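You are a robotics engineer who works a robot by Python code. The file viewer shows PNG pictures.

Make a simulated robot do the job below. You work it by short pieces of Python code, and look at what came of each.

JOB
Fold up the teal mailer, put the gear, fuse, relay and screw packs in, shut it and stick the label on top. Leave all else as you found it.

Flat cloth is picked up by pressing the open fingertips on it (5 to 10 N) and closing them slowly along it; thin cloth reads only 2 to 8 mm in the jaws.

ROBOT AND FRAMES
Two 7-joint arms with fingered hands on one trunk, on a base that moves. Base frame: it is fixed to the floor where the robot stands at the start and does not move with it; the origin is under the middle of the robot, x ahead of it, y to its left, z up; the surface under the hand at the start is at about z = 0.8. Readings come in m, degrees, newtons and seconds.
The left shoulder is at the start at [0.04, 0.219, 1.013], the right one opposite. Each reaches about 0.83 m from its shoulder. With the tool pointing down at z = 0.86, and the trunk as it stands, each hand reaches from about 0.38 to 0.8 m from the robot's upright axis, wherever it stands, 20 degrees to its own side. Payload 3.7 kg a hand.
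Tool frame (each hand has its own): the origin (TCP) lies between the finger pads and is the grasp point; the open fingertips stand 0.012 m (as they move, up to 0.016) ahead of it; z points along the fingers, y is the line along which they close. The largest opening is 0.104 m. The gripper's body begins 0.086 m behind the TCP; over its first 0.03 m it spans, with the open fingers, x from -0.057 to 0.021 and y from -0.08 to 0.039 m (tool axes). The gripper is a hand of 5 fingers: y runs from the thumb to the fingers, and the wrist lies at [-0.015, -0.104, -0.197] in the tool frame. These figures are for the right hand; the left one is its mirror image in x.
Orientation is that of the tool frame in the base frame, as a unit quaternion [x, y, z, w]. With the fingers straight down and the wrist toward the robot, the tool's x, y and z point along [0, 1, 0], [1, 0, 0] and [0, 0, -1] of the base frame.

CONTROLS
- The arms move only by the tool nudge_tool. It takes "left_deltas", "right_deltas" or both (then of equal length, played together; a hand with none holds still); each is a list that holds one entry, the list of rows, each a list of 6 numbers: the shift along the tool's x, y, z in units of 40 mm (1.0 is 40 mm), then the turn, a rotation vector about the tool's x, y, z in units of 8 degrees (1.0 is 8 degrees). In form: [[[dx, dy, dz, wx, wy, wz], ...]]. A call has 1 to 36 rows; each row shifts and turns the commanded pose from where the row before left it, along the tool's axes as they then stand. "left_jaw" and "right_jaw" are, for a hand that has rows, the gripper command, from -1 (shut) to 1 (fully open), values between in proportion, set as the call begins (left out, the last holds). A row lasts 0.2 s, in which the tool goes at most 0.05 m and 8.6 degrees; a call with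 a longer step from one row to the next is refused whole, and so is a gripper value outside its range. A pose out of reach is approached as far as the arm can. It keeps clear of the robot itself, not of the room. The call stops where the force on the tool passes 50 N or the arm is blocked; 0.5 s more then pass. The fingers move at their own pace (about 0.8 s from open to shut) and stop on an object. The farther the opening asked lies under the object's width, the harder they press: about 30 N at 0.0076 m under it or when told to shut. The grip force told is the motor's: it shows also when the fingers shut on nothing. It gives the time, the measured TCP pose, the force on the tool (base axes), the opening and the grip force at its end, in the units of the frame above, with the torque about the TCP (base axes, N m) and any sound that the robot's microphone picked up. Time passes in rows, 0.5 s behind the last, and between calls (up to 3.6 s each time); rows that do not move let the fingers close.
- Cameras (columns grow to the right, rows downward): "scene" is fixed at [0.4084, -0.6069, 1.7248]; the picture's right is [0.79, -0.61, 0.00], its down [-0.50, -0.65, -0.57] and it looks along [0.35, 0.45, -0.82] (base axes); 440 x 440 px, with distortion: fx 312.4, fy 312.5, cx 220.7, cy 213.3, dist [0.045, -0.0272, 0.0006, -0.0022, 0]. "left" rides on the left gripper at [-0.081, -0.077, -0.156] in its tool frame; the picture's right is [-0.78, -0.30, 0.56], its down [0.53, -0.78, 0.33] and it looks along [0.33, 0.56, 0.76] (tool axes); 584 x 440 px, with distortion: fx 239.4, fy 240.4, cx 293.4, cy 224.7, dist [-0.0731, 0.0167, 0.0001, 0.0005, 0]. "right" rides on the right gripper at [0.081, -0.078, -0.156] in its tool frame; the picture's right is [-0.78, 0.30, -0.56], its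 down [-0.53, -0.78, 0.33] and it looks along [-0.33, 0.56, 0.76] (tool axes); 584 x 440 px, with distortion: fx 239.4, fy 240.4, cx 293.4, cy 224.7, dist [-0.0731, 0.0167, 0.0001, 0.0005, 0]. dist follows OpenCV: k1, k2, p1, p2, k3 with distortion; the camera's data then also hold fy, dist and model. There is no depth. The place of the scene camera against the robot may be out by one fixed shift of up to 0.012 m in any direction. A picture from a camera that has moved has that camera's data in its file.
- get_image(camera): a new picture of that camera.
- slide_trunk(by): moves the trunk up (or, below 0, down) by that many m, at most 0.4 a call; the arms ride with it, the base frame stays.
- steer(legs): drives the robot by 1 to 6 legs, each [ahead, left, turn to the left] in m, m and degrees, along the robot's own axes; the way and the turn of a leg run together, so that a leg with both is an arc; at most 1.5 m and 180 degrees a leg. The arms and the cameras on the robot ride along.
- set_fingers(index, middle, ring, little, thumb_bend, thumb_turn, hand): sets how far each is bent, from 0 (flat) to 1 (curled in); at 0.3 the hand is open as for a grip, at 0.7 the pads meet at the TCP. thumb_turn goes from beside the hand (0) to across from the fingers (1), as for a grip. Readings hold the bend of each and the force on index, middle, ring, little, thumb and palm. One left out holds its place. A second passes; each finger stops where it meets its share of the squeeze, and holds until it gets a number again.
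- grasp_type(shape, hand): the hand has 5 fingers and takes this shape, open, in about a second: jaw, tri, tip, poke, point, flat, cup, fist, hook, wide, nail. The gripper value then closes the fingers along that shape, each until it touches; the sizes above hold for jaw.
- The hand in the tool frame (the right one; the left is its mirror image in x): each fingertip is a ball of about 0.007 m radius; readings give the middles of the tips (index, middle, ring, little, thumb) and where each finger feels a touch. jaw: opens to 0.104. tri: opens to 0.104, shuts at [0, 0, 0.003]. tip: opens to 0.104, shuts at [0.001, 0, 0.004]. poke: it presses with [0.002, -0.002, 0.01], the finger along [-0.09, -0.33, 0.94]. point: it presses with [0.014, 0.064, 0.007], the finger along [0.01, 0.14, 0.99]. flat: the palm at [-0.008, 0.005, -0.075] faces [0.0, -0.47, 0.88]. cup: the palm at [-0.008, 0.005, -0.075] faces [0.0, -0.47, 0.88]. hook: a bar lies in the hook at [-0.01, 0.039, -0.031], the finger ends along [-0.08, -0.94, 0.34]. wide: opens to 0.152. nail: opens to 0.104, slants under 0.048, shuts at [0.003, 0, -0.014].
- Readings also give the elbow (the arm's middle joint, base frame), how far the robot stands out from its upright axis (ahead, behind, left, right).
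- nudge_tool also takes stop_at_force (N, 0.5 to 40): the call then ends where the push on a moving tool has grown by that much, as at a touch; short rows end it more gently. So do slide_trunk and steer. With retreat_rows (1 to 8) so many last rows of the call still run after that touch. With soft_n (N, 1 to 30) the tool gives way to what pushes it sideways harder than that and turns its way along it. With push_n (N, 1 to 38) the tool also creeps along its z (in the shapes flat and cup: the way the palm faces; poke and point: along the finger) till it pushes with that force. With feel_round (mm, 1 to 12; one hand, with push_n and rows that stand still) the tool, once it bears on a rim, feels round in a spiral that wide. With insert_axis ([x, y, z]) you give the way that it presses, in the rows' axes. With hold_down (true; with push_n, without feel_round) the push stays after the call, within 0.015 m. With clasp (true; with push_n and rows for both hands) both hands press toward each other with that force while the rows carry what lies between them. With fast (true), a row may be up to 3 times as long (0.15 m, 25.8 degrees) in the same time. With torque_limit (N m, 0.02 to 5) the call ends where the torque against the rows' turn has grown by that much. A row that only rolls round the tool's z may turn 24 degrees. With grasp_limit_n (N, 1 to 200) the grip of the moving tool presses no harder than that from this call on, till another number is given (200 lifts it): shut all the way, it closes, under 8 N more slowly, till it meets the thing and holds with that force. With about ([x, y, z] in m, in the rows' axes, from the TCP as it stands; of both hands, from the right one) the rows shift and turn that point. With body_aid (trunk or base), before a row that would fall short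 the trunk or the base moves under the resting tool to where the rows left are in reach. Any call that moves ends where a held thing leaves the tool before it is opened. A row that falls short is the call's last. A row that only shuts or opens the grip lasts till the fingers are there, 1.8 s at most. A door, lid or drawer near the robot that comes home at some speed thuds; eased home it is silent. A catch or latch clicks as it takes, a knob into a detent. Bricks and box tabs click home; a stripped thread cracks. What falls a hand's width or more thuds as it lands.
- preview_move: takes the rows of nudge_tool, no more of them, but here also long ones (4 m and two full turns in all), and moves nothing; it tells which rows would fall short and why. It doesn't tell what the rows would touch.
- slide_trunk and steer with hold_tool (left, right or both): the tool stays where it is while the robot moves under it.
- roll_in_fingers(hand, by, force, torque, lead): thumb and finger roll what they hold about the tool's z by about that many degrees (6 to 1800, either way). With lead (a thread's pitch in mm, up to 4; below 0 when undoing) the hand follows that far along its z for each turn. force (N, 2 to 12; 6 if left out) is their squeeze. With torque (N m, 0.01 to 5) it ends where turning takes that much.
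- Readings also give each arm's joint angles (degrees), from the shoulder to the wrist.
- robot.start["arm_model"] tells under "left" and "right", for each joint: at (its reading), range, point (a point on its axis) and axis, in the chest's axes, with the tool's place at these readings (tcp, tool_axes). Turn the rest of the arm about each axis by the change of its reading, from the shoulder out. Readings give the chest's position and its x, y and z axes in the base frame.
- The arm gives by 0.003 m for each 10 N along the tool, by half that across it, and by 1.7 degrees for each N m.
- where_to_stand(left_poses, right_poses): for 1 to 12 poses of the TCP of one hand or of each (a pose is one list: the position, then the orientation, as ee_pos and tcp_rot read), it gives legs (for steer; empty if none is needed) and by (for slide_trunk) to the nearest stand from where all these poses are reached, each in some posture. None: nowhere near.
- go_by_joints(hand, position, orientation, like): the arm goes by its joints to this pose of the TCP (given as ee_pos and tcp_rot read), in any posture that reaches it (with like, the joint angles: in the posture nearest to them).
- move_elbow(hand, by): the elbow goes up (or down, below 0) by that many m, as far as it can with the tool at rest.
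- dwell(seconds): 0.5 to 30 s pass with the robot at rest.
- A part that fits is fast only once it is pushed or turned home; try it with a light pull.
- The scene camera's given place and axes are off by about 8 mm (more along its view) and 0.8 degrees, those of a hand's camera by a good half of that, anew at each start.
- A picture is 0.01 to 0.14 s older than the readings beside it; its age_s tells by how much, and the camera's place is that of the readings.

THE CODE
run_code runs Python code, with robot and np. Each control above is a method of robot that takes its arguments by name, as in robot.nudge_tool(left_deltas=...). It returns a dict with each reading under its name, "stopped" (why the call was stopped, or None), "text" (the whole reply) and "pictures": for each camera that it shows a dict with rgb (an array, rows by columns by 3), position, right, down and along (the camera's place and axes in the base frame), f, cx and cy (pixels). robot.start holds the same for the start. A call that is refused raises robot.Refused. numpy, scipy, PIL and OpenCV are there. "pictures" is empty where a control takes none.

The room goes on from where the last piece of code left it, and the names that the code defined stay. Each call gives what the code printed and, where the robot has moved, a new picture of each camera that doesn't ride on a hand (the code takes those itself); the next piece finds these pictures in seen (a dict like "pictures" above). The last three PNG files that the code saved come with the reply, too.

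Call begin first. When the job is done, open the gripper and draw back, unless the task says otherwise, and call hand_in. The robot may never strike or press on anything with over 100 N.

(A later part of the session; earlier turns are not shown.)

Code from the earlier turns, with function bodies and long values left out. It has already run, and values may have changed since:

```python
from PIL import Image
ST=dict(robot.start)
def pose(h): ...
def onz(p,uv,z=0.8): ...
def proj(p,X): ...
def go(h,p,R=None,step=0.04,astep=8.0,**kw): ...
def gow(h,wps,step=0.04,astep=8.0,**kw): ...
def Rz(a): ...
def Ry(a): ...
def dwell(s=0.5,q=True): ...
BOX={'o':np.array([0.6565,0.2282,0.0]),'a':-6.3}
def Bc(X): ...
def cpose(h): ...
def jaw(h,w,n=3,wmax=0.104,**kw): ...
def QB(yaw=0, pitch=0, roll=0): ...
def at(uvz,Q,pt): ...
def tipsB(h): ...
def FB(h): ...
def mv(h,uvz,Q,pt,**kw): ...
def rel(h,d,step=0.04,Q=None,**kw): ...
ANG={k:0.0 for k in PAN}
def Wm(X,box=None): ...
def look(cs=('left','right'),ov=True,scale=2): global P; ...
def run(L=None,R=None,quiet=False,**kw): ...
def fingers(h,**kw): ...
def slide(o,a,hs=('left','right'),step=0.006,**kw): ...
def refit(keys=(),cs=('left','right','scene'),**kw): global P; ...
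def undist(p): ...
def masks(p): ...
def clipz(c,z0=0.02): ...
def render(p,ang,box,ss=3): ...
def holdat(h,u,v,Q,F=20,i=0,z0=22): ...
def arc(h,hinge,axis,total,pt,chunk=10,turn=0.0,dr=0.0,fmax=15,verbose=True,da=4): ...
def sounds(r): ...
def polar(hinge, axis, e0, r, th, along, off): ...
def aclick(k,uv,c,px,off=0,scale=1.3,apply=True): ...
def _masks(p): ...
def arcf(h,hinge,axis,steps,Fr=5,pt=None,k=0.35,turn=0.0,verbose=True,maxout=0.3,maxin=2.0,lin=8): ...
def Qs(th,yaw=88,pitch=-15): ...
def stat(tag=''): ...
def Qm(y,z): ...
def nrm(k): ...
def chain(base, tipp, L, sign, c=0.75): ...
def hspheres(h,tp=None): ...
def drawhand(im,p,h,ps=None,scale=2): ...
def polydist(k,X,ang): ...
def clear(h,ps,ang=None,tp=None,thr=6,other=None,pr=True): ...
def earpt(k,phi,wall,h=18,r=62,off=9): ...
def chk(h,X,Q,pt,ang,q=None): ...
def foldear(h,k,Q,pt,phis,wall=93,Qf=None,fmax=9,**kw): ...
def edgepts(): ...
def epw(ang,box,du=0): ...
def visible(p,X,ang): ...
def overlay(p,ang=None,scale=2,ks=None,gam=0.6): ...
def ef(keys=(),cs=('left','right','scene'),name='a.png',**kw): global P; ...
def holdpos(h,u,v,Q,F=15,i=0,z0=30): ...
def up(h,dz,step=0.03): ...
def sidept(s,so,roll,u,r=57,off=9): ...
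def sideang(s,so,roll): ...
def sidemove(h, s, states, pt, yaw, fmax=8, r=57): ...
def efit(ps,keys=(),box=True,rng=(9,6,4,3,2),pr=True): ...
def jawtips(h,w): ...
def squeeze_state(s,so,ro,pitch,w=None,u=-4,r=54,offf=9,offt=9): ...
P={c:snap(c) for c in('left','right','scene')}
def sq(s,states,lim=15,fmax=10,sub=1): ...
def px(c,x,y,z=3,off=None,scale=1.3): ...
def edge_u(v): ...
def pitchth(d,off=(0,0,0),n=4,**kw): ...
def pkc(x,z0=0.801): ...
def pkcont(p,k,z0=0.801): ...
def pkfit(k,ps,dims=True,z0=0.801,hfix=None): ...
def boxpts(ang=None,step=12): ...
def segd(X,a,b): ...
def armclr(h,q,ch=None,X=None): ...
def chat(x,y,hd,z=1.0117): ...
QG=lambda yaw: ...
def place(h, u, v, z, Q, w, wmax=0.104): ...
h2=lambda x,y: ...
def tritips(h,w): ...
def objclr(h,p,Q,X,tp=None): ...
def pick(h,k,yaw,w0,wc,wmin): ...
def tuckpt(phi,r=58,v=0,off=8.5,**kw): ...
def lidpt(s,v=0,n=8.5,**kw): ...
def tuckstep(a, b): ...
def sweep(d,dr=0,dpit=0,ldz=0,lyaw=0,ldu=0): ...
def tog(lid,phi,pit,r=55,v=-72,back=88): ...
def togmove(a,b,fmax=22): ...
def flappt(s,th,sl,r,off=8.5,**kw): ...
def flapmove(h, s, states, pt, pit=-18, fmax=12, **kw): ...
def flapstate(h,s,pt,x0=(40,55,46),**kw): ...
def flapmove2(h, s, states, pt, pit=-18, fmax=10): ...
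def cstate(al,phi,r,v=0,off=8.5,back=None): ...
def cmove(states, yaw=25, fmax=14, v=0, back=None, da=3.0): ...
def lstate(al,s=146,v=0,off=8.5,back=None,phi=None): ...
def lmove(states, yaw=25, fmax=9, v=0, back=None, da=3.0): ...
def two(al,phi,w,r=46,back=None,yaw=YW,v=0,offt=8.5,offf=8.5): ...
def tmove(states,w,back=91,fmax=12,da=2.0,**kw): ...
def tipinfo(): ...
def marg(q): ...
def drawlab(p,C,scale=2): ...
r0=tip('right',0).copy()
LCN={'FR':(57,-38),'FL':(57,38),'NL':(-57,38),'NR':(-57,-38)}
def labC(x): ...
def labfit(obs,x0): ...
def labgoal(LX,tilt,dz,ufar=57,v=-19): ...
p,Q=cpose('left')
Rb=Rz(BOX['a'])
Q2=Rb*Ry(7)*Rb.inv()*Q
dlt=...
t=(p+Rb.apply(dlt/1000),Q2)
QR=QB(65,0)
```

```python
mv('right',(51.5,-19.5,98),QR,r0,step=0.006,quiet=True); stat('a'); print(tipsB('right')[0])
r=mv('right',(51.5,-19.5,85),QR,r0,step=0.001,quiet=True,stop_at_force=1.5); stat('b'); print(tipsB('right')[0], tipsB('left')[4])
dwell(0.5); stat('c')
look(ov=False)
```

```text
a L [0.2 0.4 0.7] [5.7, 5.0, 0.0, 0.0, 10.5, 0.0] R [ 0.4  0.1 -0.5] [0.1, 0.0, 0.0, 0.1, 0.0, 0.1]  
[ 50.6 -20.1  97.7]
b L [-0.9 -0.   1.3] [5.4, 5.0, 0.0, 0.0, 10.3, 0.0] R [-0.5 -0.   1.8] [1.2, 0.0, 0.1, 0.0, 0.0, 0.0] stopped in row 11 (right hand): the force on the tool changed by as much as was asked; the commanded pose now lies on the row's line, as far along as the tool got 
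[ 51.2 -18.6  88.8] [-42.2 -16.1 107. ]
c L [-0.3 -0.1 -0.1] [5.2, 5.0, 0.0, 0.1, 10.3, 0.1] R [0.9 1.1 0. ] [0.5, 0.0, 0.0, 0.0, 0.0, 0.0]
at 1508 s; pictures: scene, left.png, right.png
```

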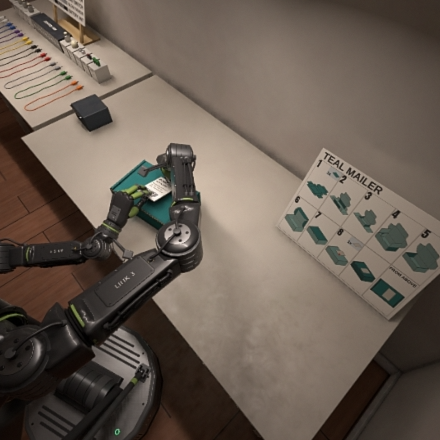

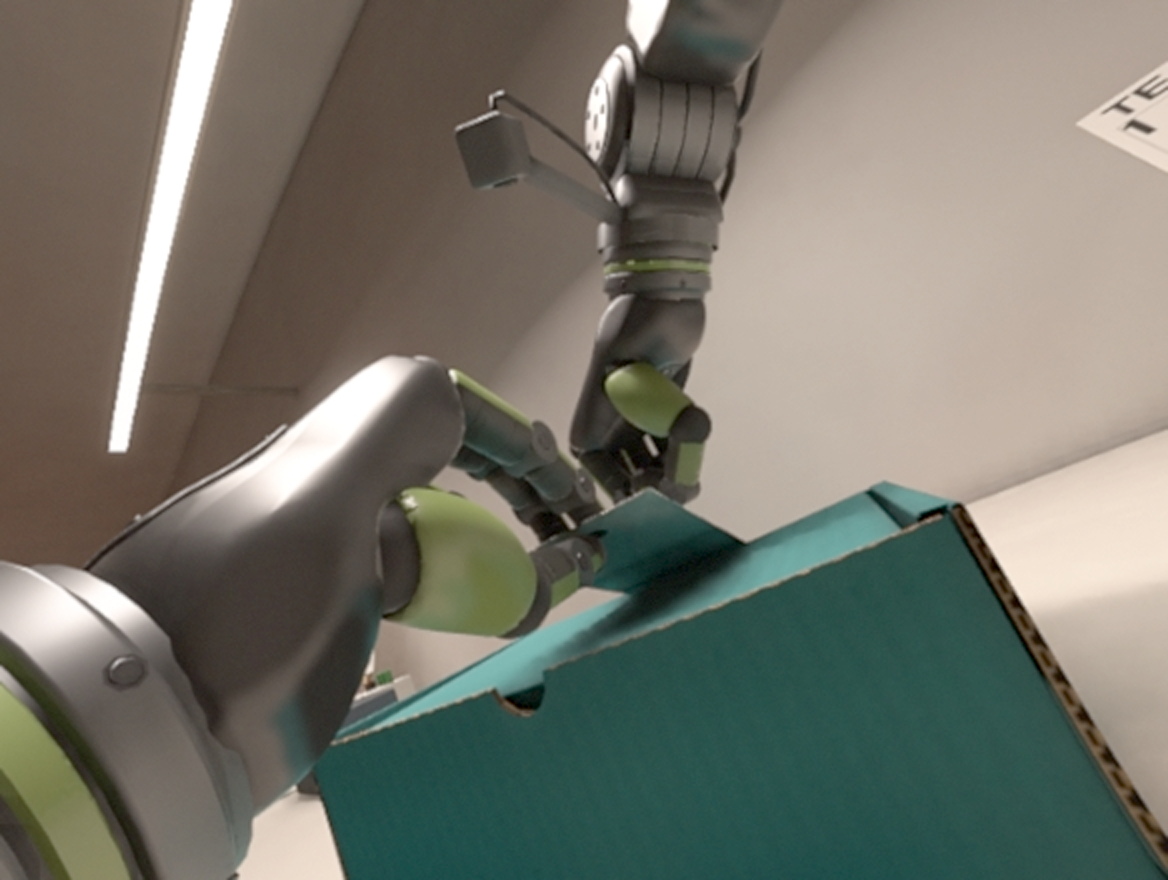

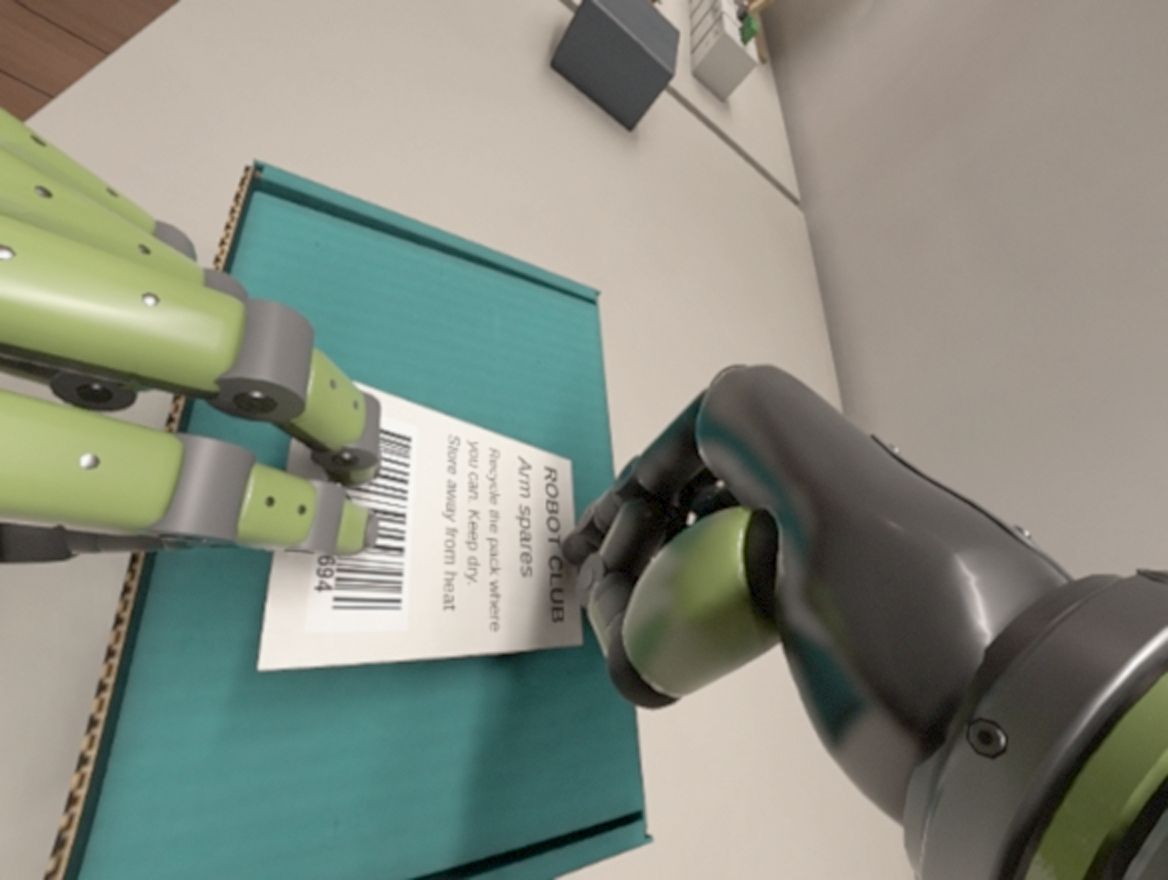

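```python
rel('right',(0,0,-1.5),quiet=True,step=0.001); stat('a'); print(tipsB('right')[0])
print(cpose('left')[1].as_quat(), Bc(cpose('left')[0])*1000)
```

```text
a L [-0.9 -0.3  0.3] [5.6, 4.6, 0.1, 0.0, 10.3, 0.0] R [ 1.7 -1.1  2.6] [3.2, 0.1, 0.0, 0.0, 0.0, 0.0]  
[ 52.8 -19.6  90. ]
[0.4516 0.6788 0.4535 0.36  ] [-41.8578 -18.5198 113.0481]
at 1508 s; pictures: scene
```

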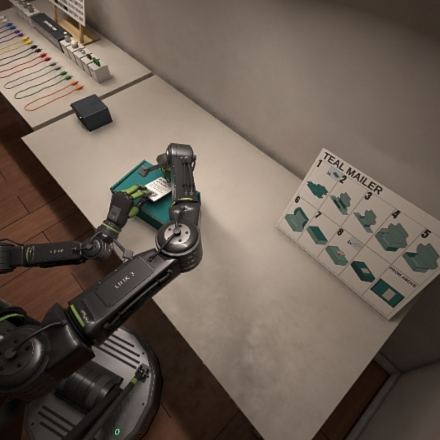

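```python
rel('right',(0,0,-0.8),quiet=True,step=0.001); stat('a')
jaw('left',0.014,n=4,quiet=True); stat('b'); print(tipsB('left')); print(tipsB('right')[0])
clear('left',cpose('left'),thr=20)
look(ov=False)
```

```text
a L [-0.6 -0.4  1. ] [5.7, 4.6, 0.0, 0.0, 10.3, 0.0] R [ 0.8 -1.7  3. ] [2.8, 0.0, 0.0, 0.1, 0.0, 0.1]  
b L [-0.6 -0.  -0.7] [0.0, 0.0, 0.1, 0.0, 0.0, 0.0] R [1.2 0.2 0.9] [0.5, 0.1, 0.0, 0.0, 0.0, 0.0]  
[[ -35.7  -24.8  122.3]
 [ -36.3   -6.6  121.7]
 [-105.9    6.7  128.1]
 [-111.7   17.   126.6]
 [ -43.4  -16.8  101.6]]
[ 50.5 -21.   87.3]
  clr l thumb1/front:13 thumb2/front:11 thumb3/front:17 thumb1/lid:19 thumb2/lid:11 thumb3/lid:12 thumb1/tuck:19 thumb2/tuck:14 thumb3/tuck:16
at 1511 s; pictures: scene, left.png, right.png
```

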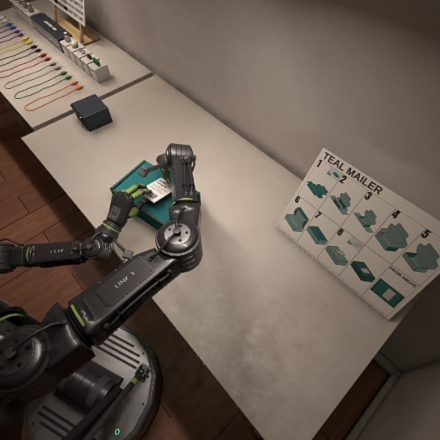

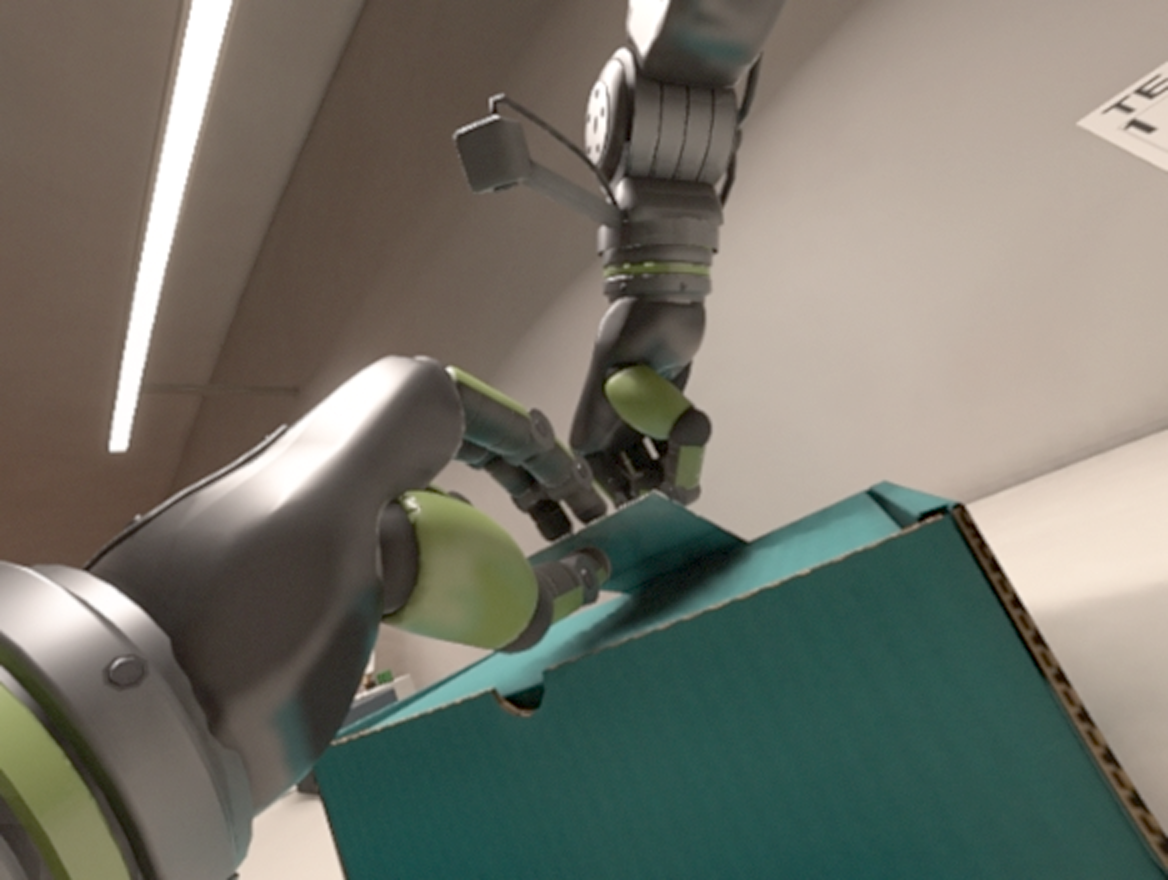

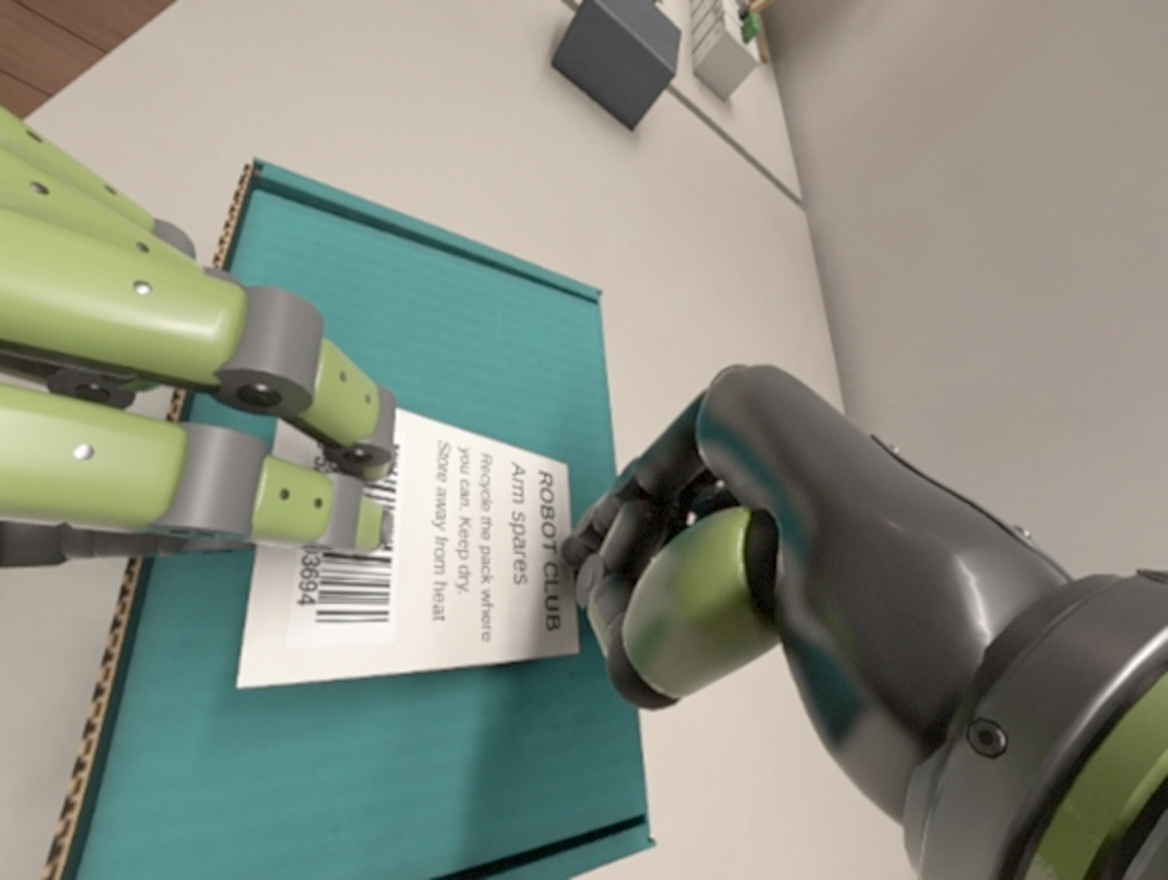

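```python
print(LCN)
pr=P['right']; pl=P['left']
ks=list(LCN.keys()); 
x0=np.array([2,-19,97,0,17,0.])
C=labC(x0)
for k in C: print(k,C[k].round(1),(proj(pr,Wm(C[k][None]))[0]*2).round(),(proj(pl,Wm(C[k][None]))[0]*2).round())
```

```text
{'FR': (57, -38), 'FL': (57, 38), 'NL': (-57, 38), 'NR': (-57, -38)}
FR [ 56.5 -57.   80.3] [584. 650.] [751. 540.]
FL [56.5 19.  80.3] [573. 465.] [631. 591.]
NL [-52.5  19.  113.7] [300. 375.] [492. 575.]
NR [-52.5 -57.  113.7] [253. 680.] [654. 493.]
at 1511 s; pictures: none, as the robot has not moved
```

```python
x=labfit([(pr,'FR',np.array([578,652])/2),(pr,'FL',np.array([568,465])/2),(pr,'NR',np.array([237,688])/2),(pl,'NR',np.array([657,493])/2),(pl,'FR',np.array([748,541])/2)],x0)
Image.fromarray(overlay(pr,scale=2)).save('a.png')
```

```text
label [ -1.  -19.8  97.1   0.7  16.6   0.7] res 1.29
{'FR': [54.0, -57.2, 80.4], 'FL': [53.3, 18.8, 81.3], 'NL': [-55.9, 17.5, 113.8], 'NR': [-55.3, -58.5, 112.9]}
at 1511 s; pictures: a.png
```

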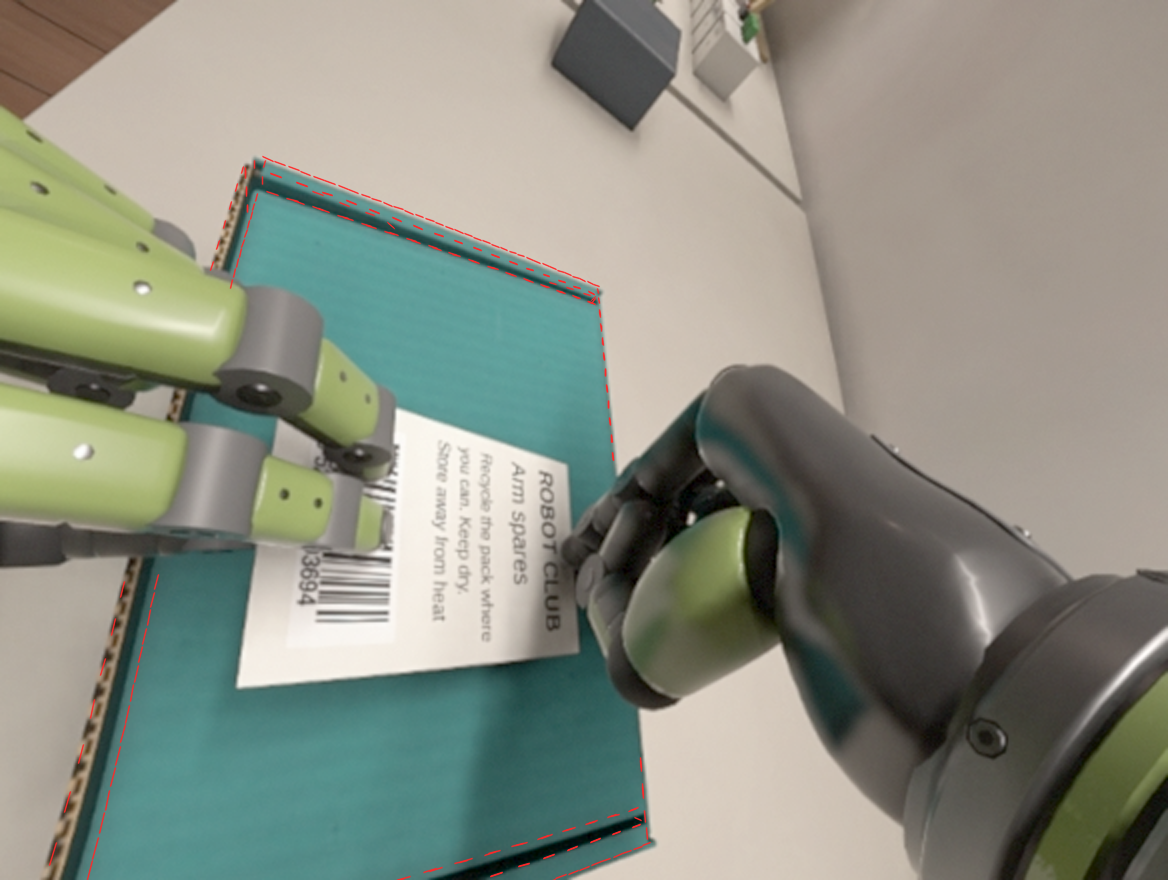

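```python
rel('right',(0,0,5),quiet=True,step=0.002)
mv('right',(46.5,-19.5,94),QR,r0,step=0.003,quiet=True); stat('a'); print(tipsB('right')[0])
r=mv('right',(46.5,-19.5,85),QR,r0,step=0.001,quiet=True,stop_at_force=1.5); stat('b'); print(tipsB('right')[0])
r=run(R=[cpose('right')]*6,quiet=True,push_n=3,hold_down=True); stat('c'); print(tipsB('right')[0]); print(r['text'][:600] if 'text' in r else '')
look(ov=False)
```

```text
a L [-0.6  0.2 -0.5] [0.0, 0.1, 0.0, 0.0, 0.1, 0.1] R [ 0.6  0.1 -1.1] [0.1, 0.0, 0.0, 0.0, 0.1, 0.1]  
[ 43.6 -19.9  95.5]
b L [0.7 0.7 0.2] [0.0, 0.0, 0.1, 0.0, 0.1, 0.0] R [-0.5  0.1  1.2] [1.6, 0.0, 0.0, 0.0, 0.0, 0.0] stopped in row 9 (right hand): the force on the tool changed by as much as was asked; the commanded pose now lies on the row's line, as far along as the tool got 
[ 46.4 -19.   88. ]
c L [-0.1 -0.3  0. ] [0.0, 0.1, 0.1, 0.0, 0.2, 0.0] R [-0.4  0.   3.1] [2.7, 0.0, 0.0, 0.0, 0.0, 0.0]  
[ 47.5 -15.7  90.2]
time_s: 1516.3
left_ee_pos: [0.6038, 0.033, 0.9131]
left_tcp_rot: [0.451, 0.678, 0.455, 0.36]
left_wrist_force: [0.0, -0.3, 0.0]
left_mean force: [-0.14, -0.08, 0.19]
left_moment: [0.0, 0.0, 0.0]
left_width: 0.0135
left_finger_force: 0.1
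left_shape: tri
left_bend: [0.64, 0.65, 0.95, 0.96, 0.65, 1.0]
left_finger forces: [0.0, 0.1, 0.1, 0.0, 0.2, 0.0]
left_fingertips: [[-0.0088, 0.0143, 0.004], [0.0087, 0.0139, 0.0045], [0.0254, -0.0067, -0.0561], [0.0366, -0.008, -0.0621], [0.0002, -0.015, 0.0033]]
left_joint angles: [26.3, 5.8, -62.4, 90.7, -80.3, -55.9, 97.3]
left_elbow: [0.1474, 0.1352, 0.85
at 1516 s; pictures: scene, left.png, right.png
```

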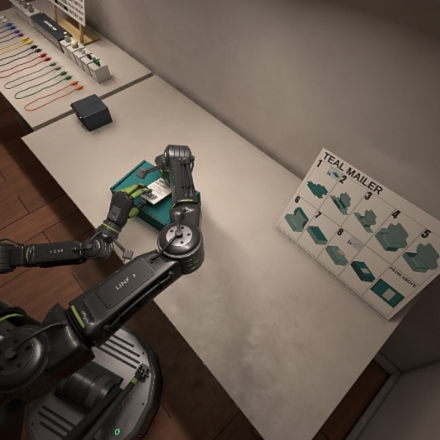

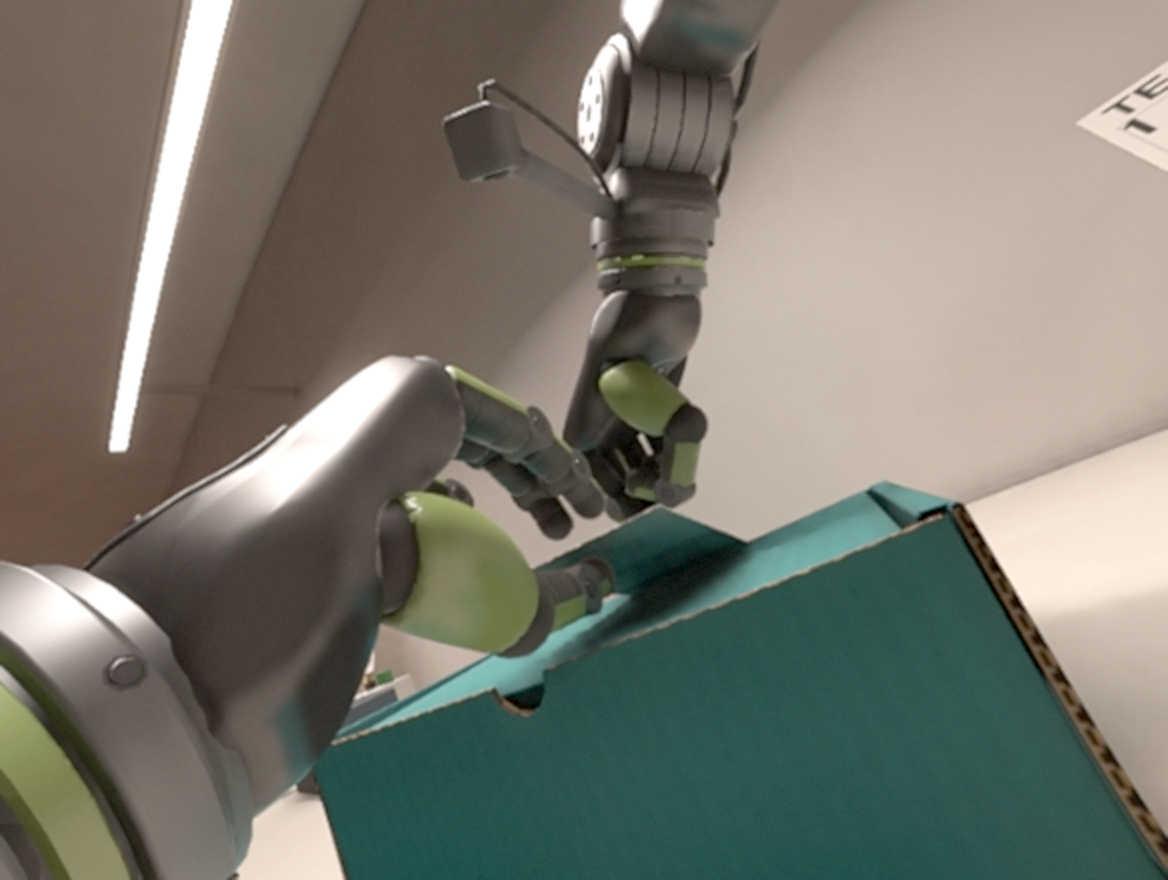

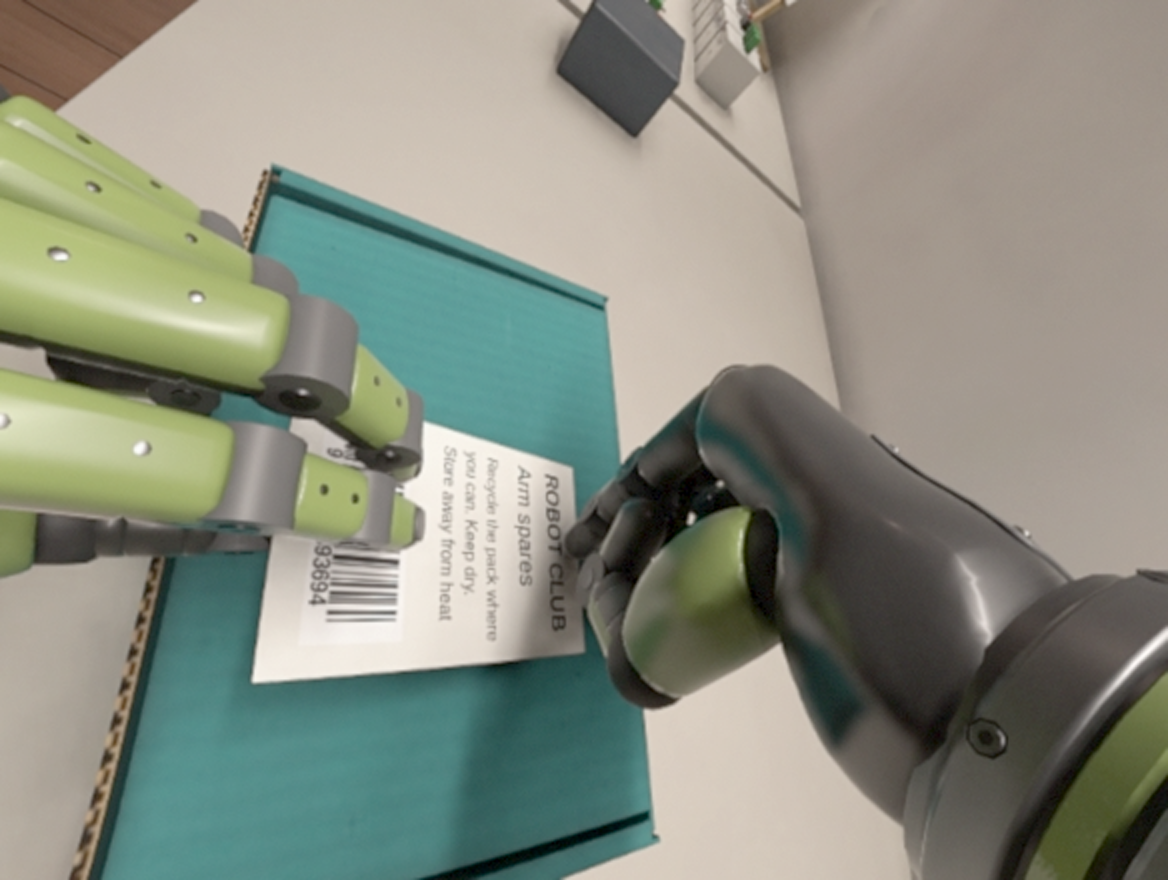

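```python
rel('left',(-14,0,-2),step=0.0015,quiet=True,stop_at_force=6); stat('a'); print(tipsB('left')[4],tipsB('right')[0])
rel('left',(-22,0,0),step=0.0015,quiet=True,stop_at_force=6); stat('b'); print(tipsB('left')[4],tipsB('right')[0])
look(ov=False)
```

```text
a L [0.6 0.3 0.2] [0.1, 0.0, 0.1, 0.0, 0.0, 0.0] R [ 0.4 -1.   3. ] [2.5, 0.1, 0.0, 0.0, 0.0, 0.0]  
[-58.3 -17.2  95.9] [ 48.7 -16.5  88.4]
b L [ 0.6  0.  -0.1] [0.0, 0.0, 0.1, 0.0, 0.0, 0.1] R [-0.7 -0.3  3. ] [3.3, 0.0, 0.1, 0.0, 0.1, 0.1]  
[-79.7 -18.2  95.8] [ 46.3 -19.3  86.5]
at 1523 s; pictures: scene, left.png, right.png
```

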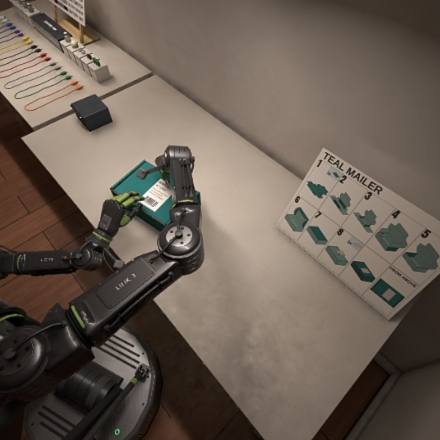

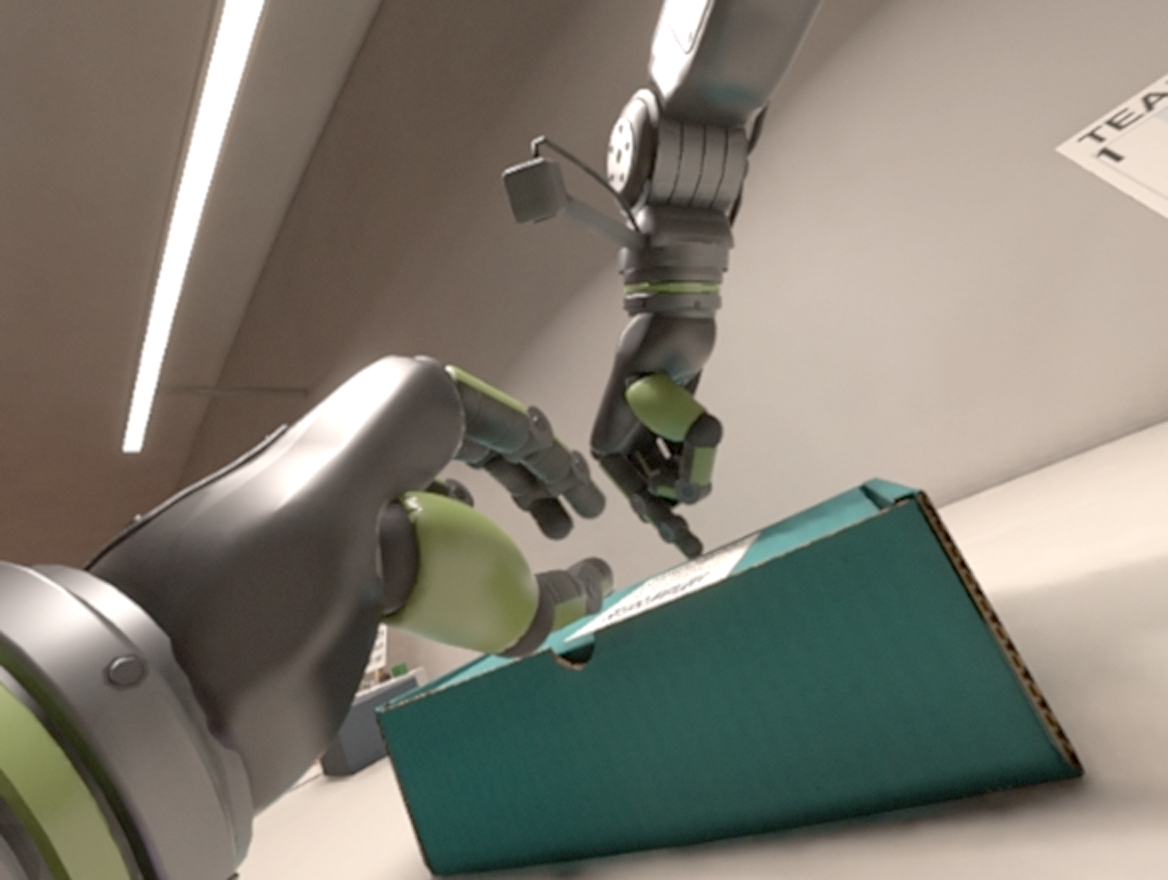

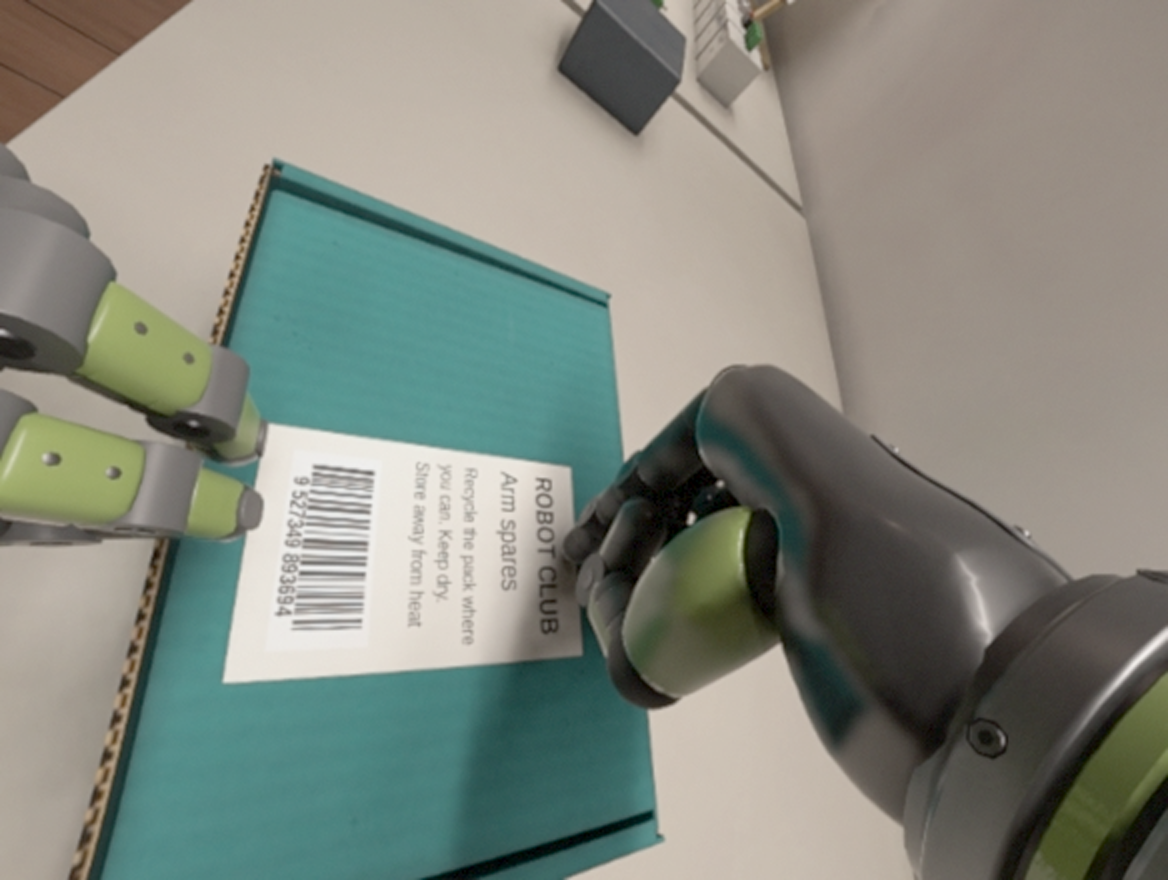

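```python
pr=P['right']
x=labfit([(pr,'FR',np.array([582,655])/2),(pr,'FL',np.array([570,467])/2),(pr,'NR',np.array([223,683])/2),(pr,'NL',np.array([266,424])/2)],np.array([-3,-19,80,0,-1,0.]))
for k,uv in dict(FR=(582,655),FL=(570,467),NR=(223,683),NL=(266,424)).items():
    z=0.801+(0.0803 if k[0]=='F' else 0.078)
    print(k,(Bc(onz(pr,np.array(uv)/2,z))*1000).round(1))
rel('left',(-15,0,25),step=0.01,quiet=True); stat('a')
rel('left',(-5,90,50),step=0.02); stat('b')
print(ST['left_joint angles'],ST['right_joint angles'])
```

```text
label [ -7.1 -21.2  81.    0.7  -2.   -0.2] res 0.21
{'FR': [50.3, -58.5, 83.1], 'FL': [49.4, 17.4, 82.9], 'NL': [-64.5, 16.1, 78.9], 'NR': [-63.6, -59.9, 79.1]}
FR [ 52.2 -58.8  80.3]
FL [51.1 18.6 80.3]
NR [-63.6 -59.9  78. ]
NL [-64.6  16.5  78. ]
a L [-0.6 -0.5 -1.2] [0.0, 0.0, 0.1, 0.0, 0.0, 0.1] R [-0.9  0.3  1.2] [1.9, 0.0, 0.0, 0.1, 0.1, 0.1]  
t=1526.0 stop=None
  l p=[0.5237 0.1027 0.9866] F=[0.0, 0.8, -0.8] w=0.0135 ff=[0.0, 0.0, 0.1, 0.0, 0.0, 0.0]
  err left [-0.0019  0.0012 -0.0004] 0.2 [ 22.  22. -55. 119. -65. -55.  82.]
b L [ 0.2  0.8 -0.8] [0.0, 0.0, 0.1, 0.0, 0.0, 0.0] R [-1.6 -1.   4.8] [4.5, 0.1, 0.0, 0.0, 0.1, 0.0]  
[22.2, 22.4, -55.4, 119.3, -64.7, -55.3, 81.5] [86.6, 24.9, -93.5, 60.4, 104.1, -49.3, -24.6]
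at 1526 s; pictures: scene
```

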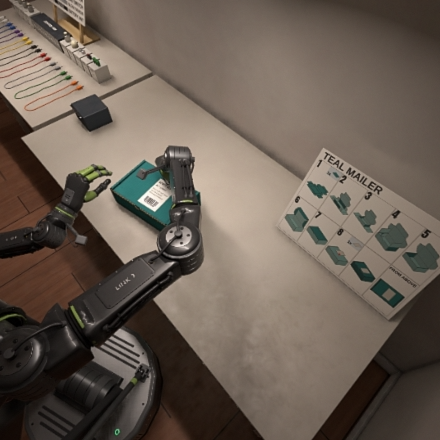

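```python
print(tipsB('right')[0], Bc(pose('right')[0])*1000, Bc(cpose('right')[0])*1000)
rel('right',(6.5,1.5,0),step=0.001,quiet=True,stop_at_force=4); stat('a'); print(tipsB('right')[0])
look(('right',),ov=True)
```

```text
[ 45.2 -21.3  87.5] [ 48.082  -21.6899  89.7   ] [ 48.082  -21.6899  89.7   ]
a L [-0.1 -0.5 -0.7] [0.0, 0.0, 0.0, 0.0, 0.1, 0.1] R [-1.1 -1.   4.6] [4.5, 0.0, 0.1, 0.0, 0.0, 0.0]  
[ 51.8 -16.3  86.9]
at 1528 s; pictures: scene, right.png
```

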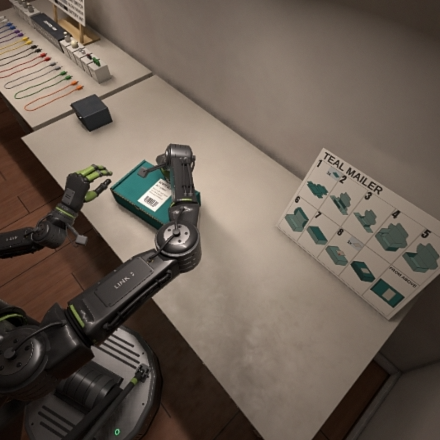

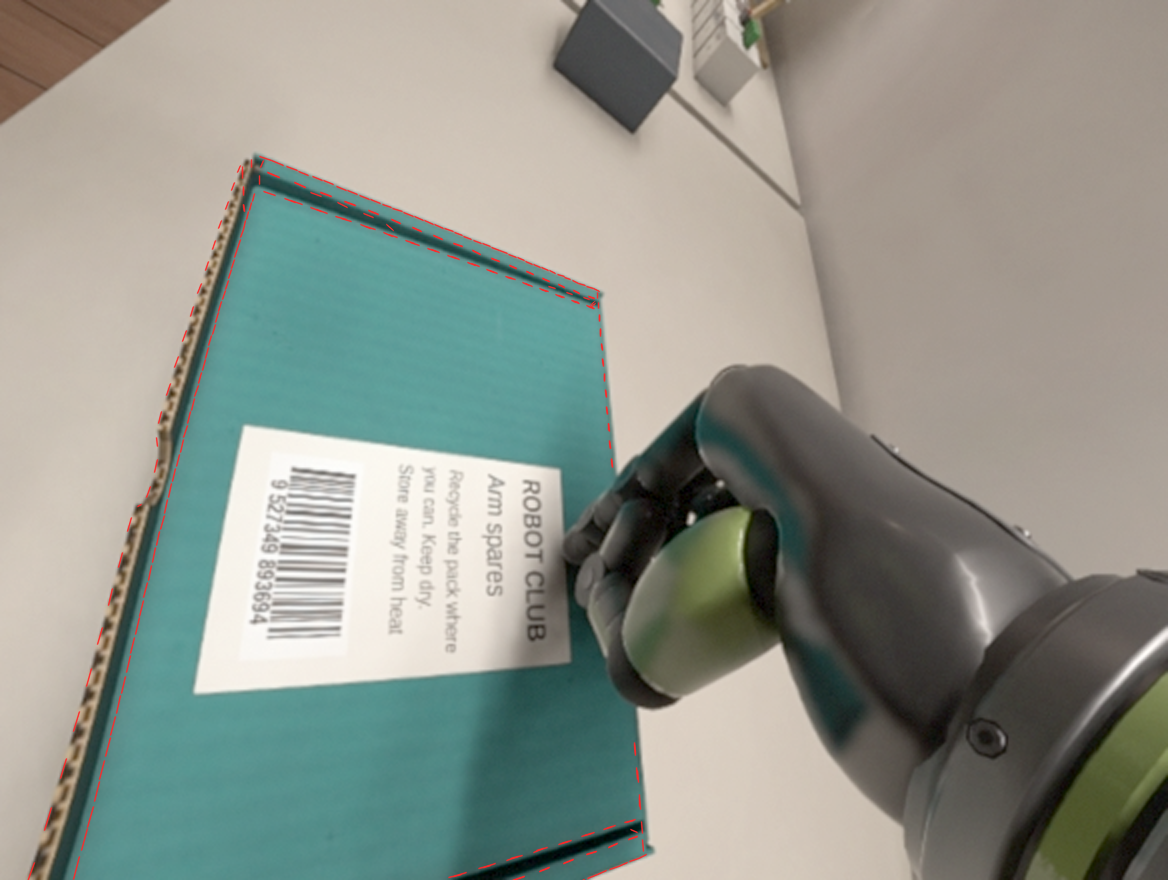

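```python
rel('right',(0,0,12),step=0.004,quiet=True)
def dab(u,v,F=9):
    zl=79.2+u*0.021+7
    mv('right',(u,v,zl+10),QR,r0,step=0.02,quiet=True)
    mv('right',(u,v,zl+2),QR,r0,step=0.004,quiet=True)
    r=mv('right',(u,v,zl-9),QR,r0,step=0.0015,quiet=True,stop_at_force=4)
    for k in range(5):
        f=FB('right')[2]
        if f>F-1.5: break
        rel('right',(0,0,-np.clip((F-f)/3.0,0.8,2)),quiet=True)
    r=dwell(1.0)
    print((u,v),tipsB('right')[0],FB('right'),ST['right_finger forces'][0],sounds(ST))
    mv('right',(u,v,zl+10),QR,r0,step=0.005,quiet=True)
for X in [(-6,-21,96),(-50,-48,96),(-50,6,96),(38,6,96),(38,-48,96)]: chk('right',X,QR,r0,ANG)
dab(-6,-21)
look(('right',),ov=False)
```

```text
[ -6 -21  96] [ 89.  31. -96.  78.  97. -47. -10.] 0.0 
[-50 -48  96] [ 89.  40. -96.  93.  90. -46.  -1.] 0.0 
[-50   6  96] [ 90.  31. -97.  88.  87. -46.   4.] 0.0 
[38  6 96] [ 88.  21. -94.  60. 103. -50. -21.] 0.0 
[ 38 -48  96] [ 87.  30. -93.  66. 104. -50. -24.] 0.0 
(-6, -21) [ -7.5 -20.5  84.6] [-0.7 -0.6  8.4] 9.0
at 1536 s; pictures: scene, right.png
```

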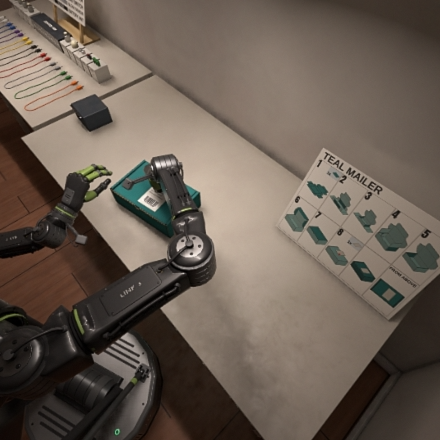

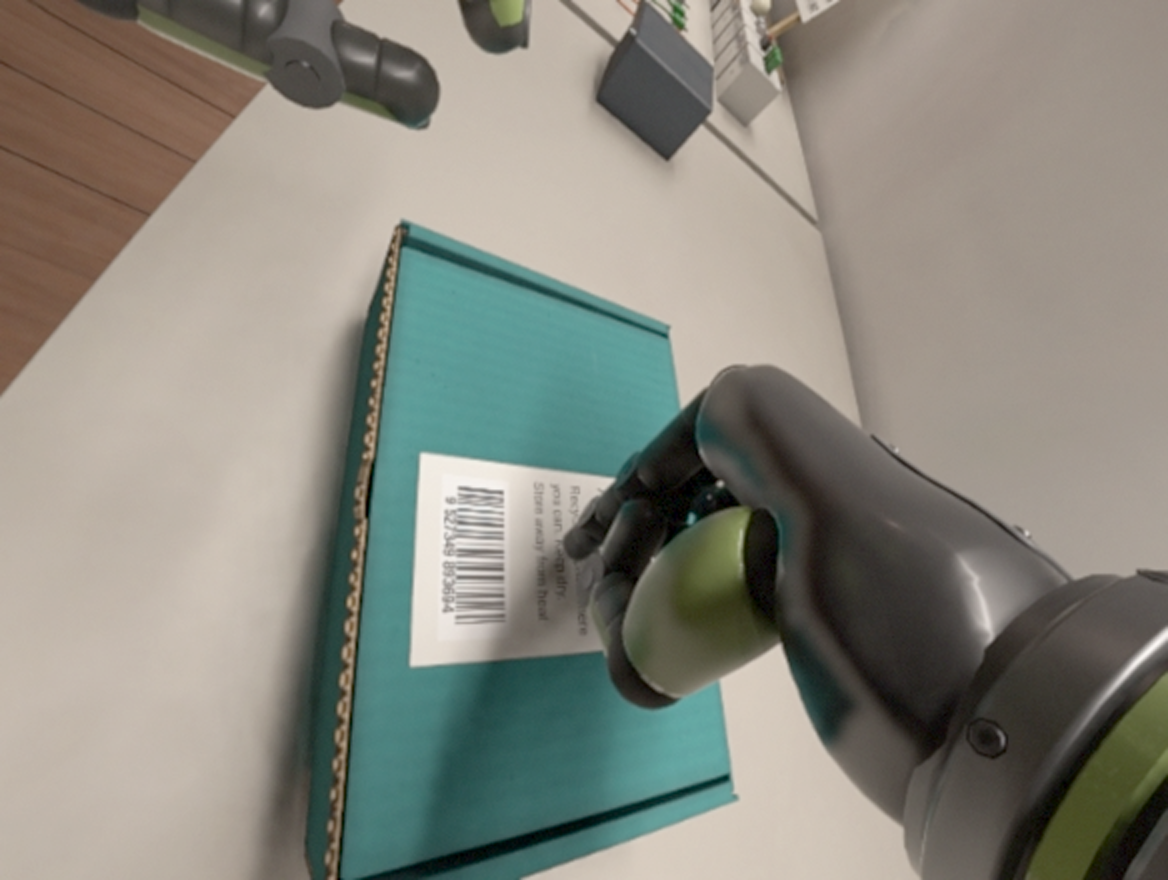

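```python
rel('left',(0,70,20),step=0.02); print(Bc(P['right']['position'])*1000, tipsB('left'))
for u,v in [(38,-47),(38,5),(-6,5),(-51,5),(-51,-47),(-6,-47)]:
    dab(u,v)
    if ST['stopped']: print(ST['stopped'])
look(('right',),ov=False)
```

```text
t=1537.0 stop=None
  l p=[0.5046 0.1705 1.0091] F=[-0.5, 0.2, 0.3] w=0.0135 ff=[0.0, 0.1, 0.1, 0.0, 0.1, 0.0]
  err left [-0.0011  0.0018  0.0021] 0.2 [ 22.  34. -48. 124. -57. -51.  84.]
[-111.4107  -52.8948  254.3735] [[ -89.5  136.2  221. ]
 [ -90.1  153.6  219. ]
 [-154.9  166.9  218. ]
 [-161.6  177.8  217.9]
 [-100.1  142.5  192.9]]
(38, -47) [ 38.9 -46.6  87.4] [-0.8 -0.8  9.2] 8.5 
(38, 5) [37.1  5.8 86.2] [-2.3 -2.6  9.7] 9.3 
(-6, 5) [-6.8  3.4 84.7] [-1.1 -2.1 10.5] 9.6 
(-51, 5) [-52.8   5.9  84.2] [-1.9 -2.4  7.4] 8.0 
(-51, -47) [-52.9 -46.1  83. ] [-1.2 -0.7  7.6] 7.7 
(-6, -47) [ -6.4 -47.5  85.9] [-0.  -1.8  7.7] 9.0
at 1583 s; pictures: scene, right.png
```

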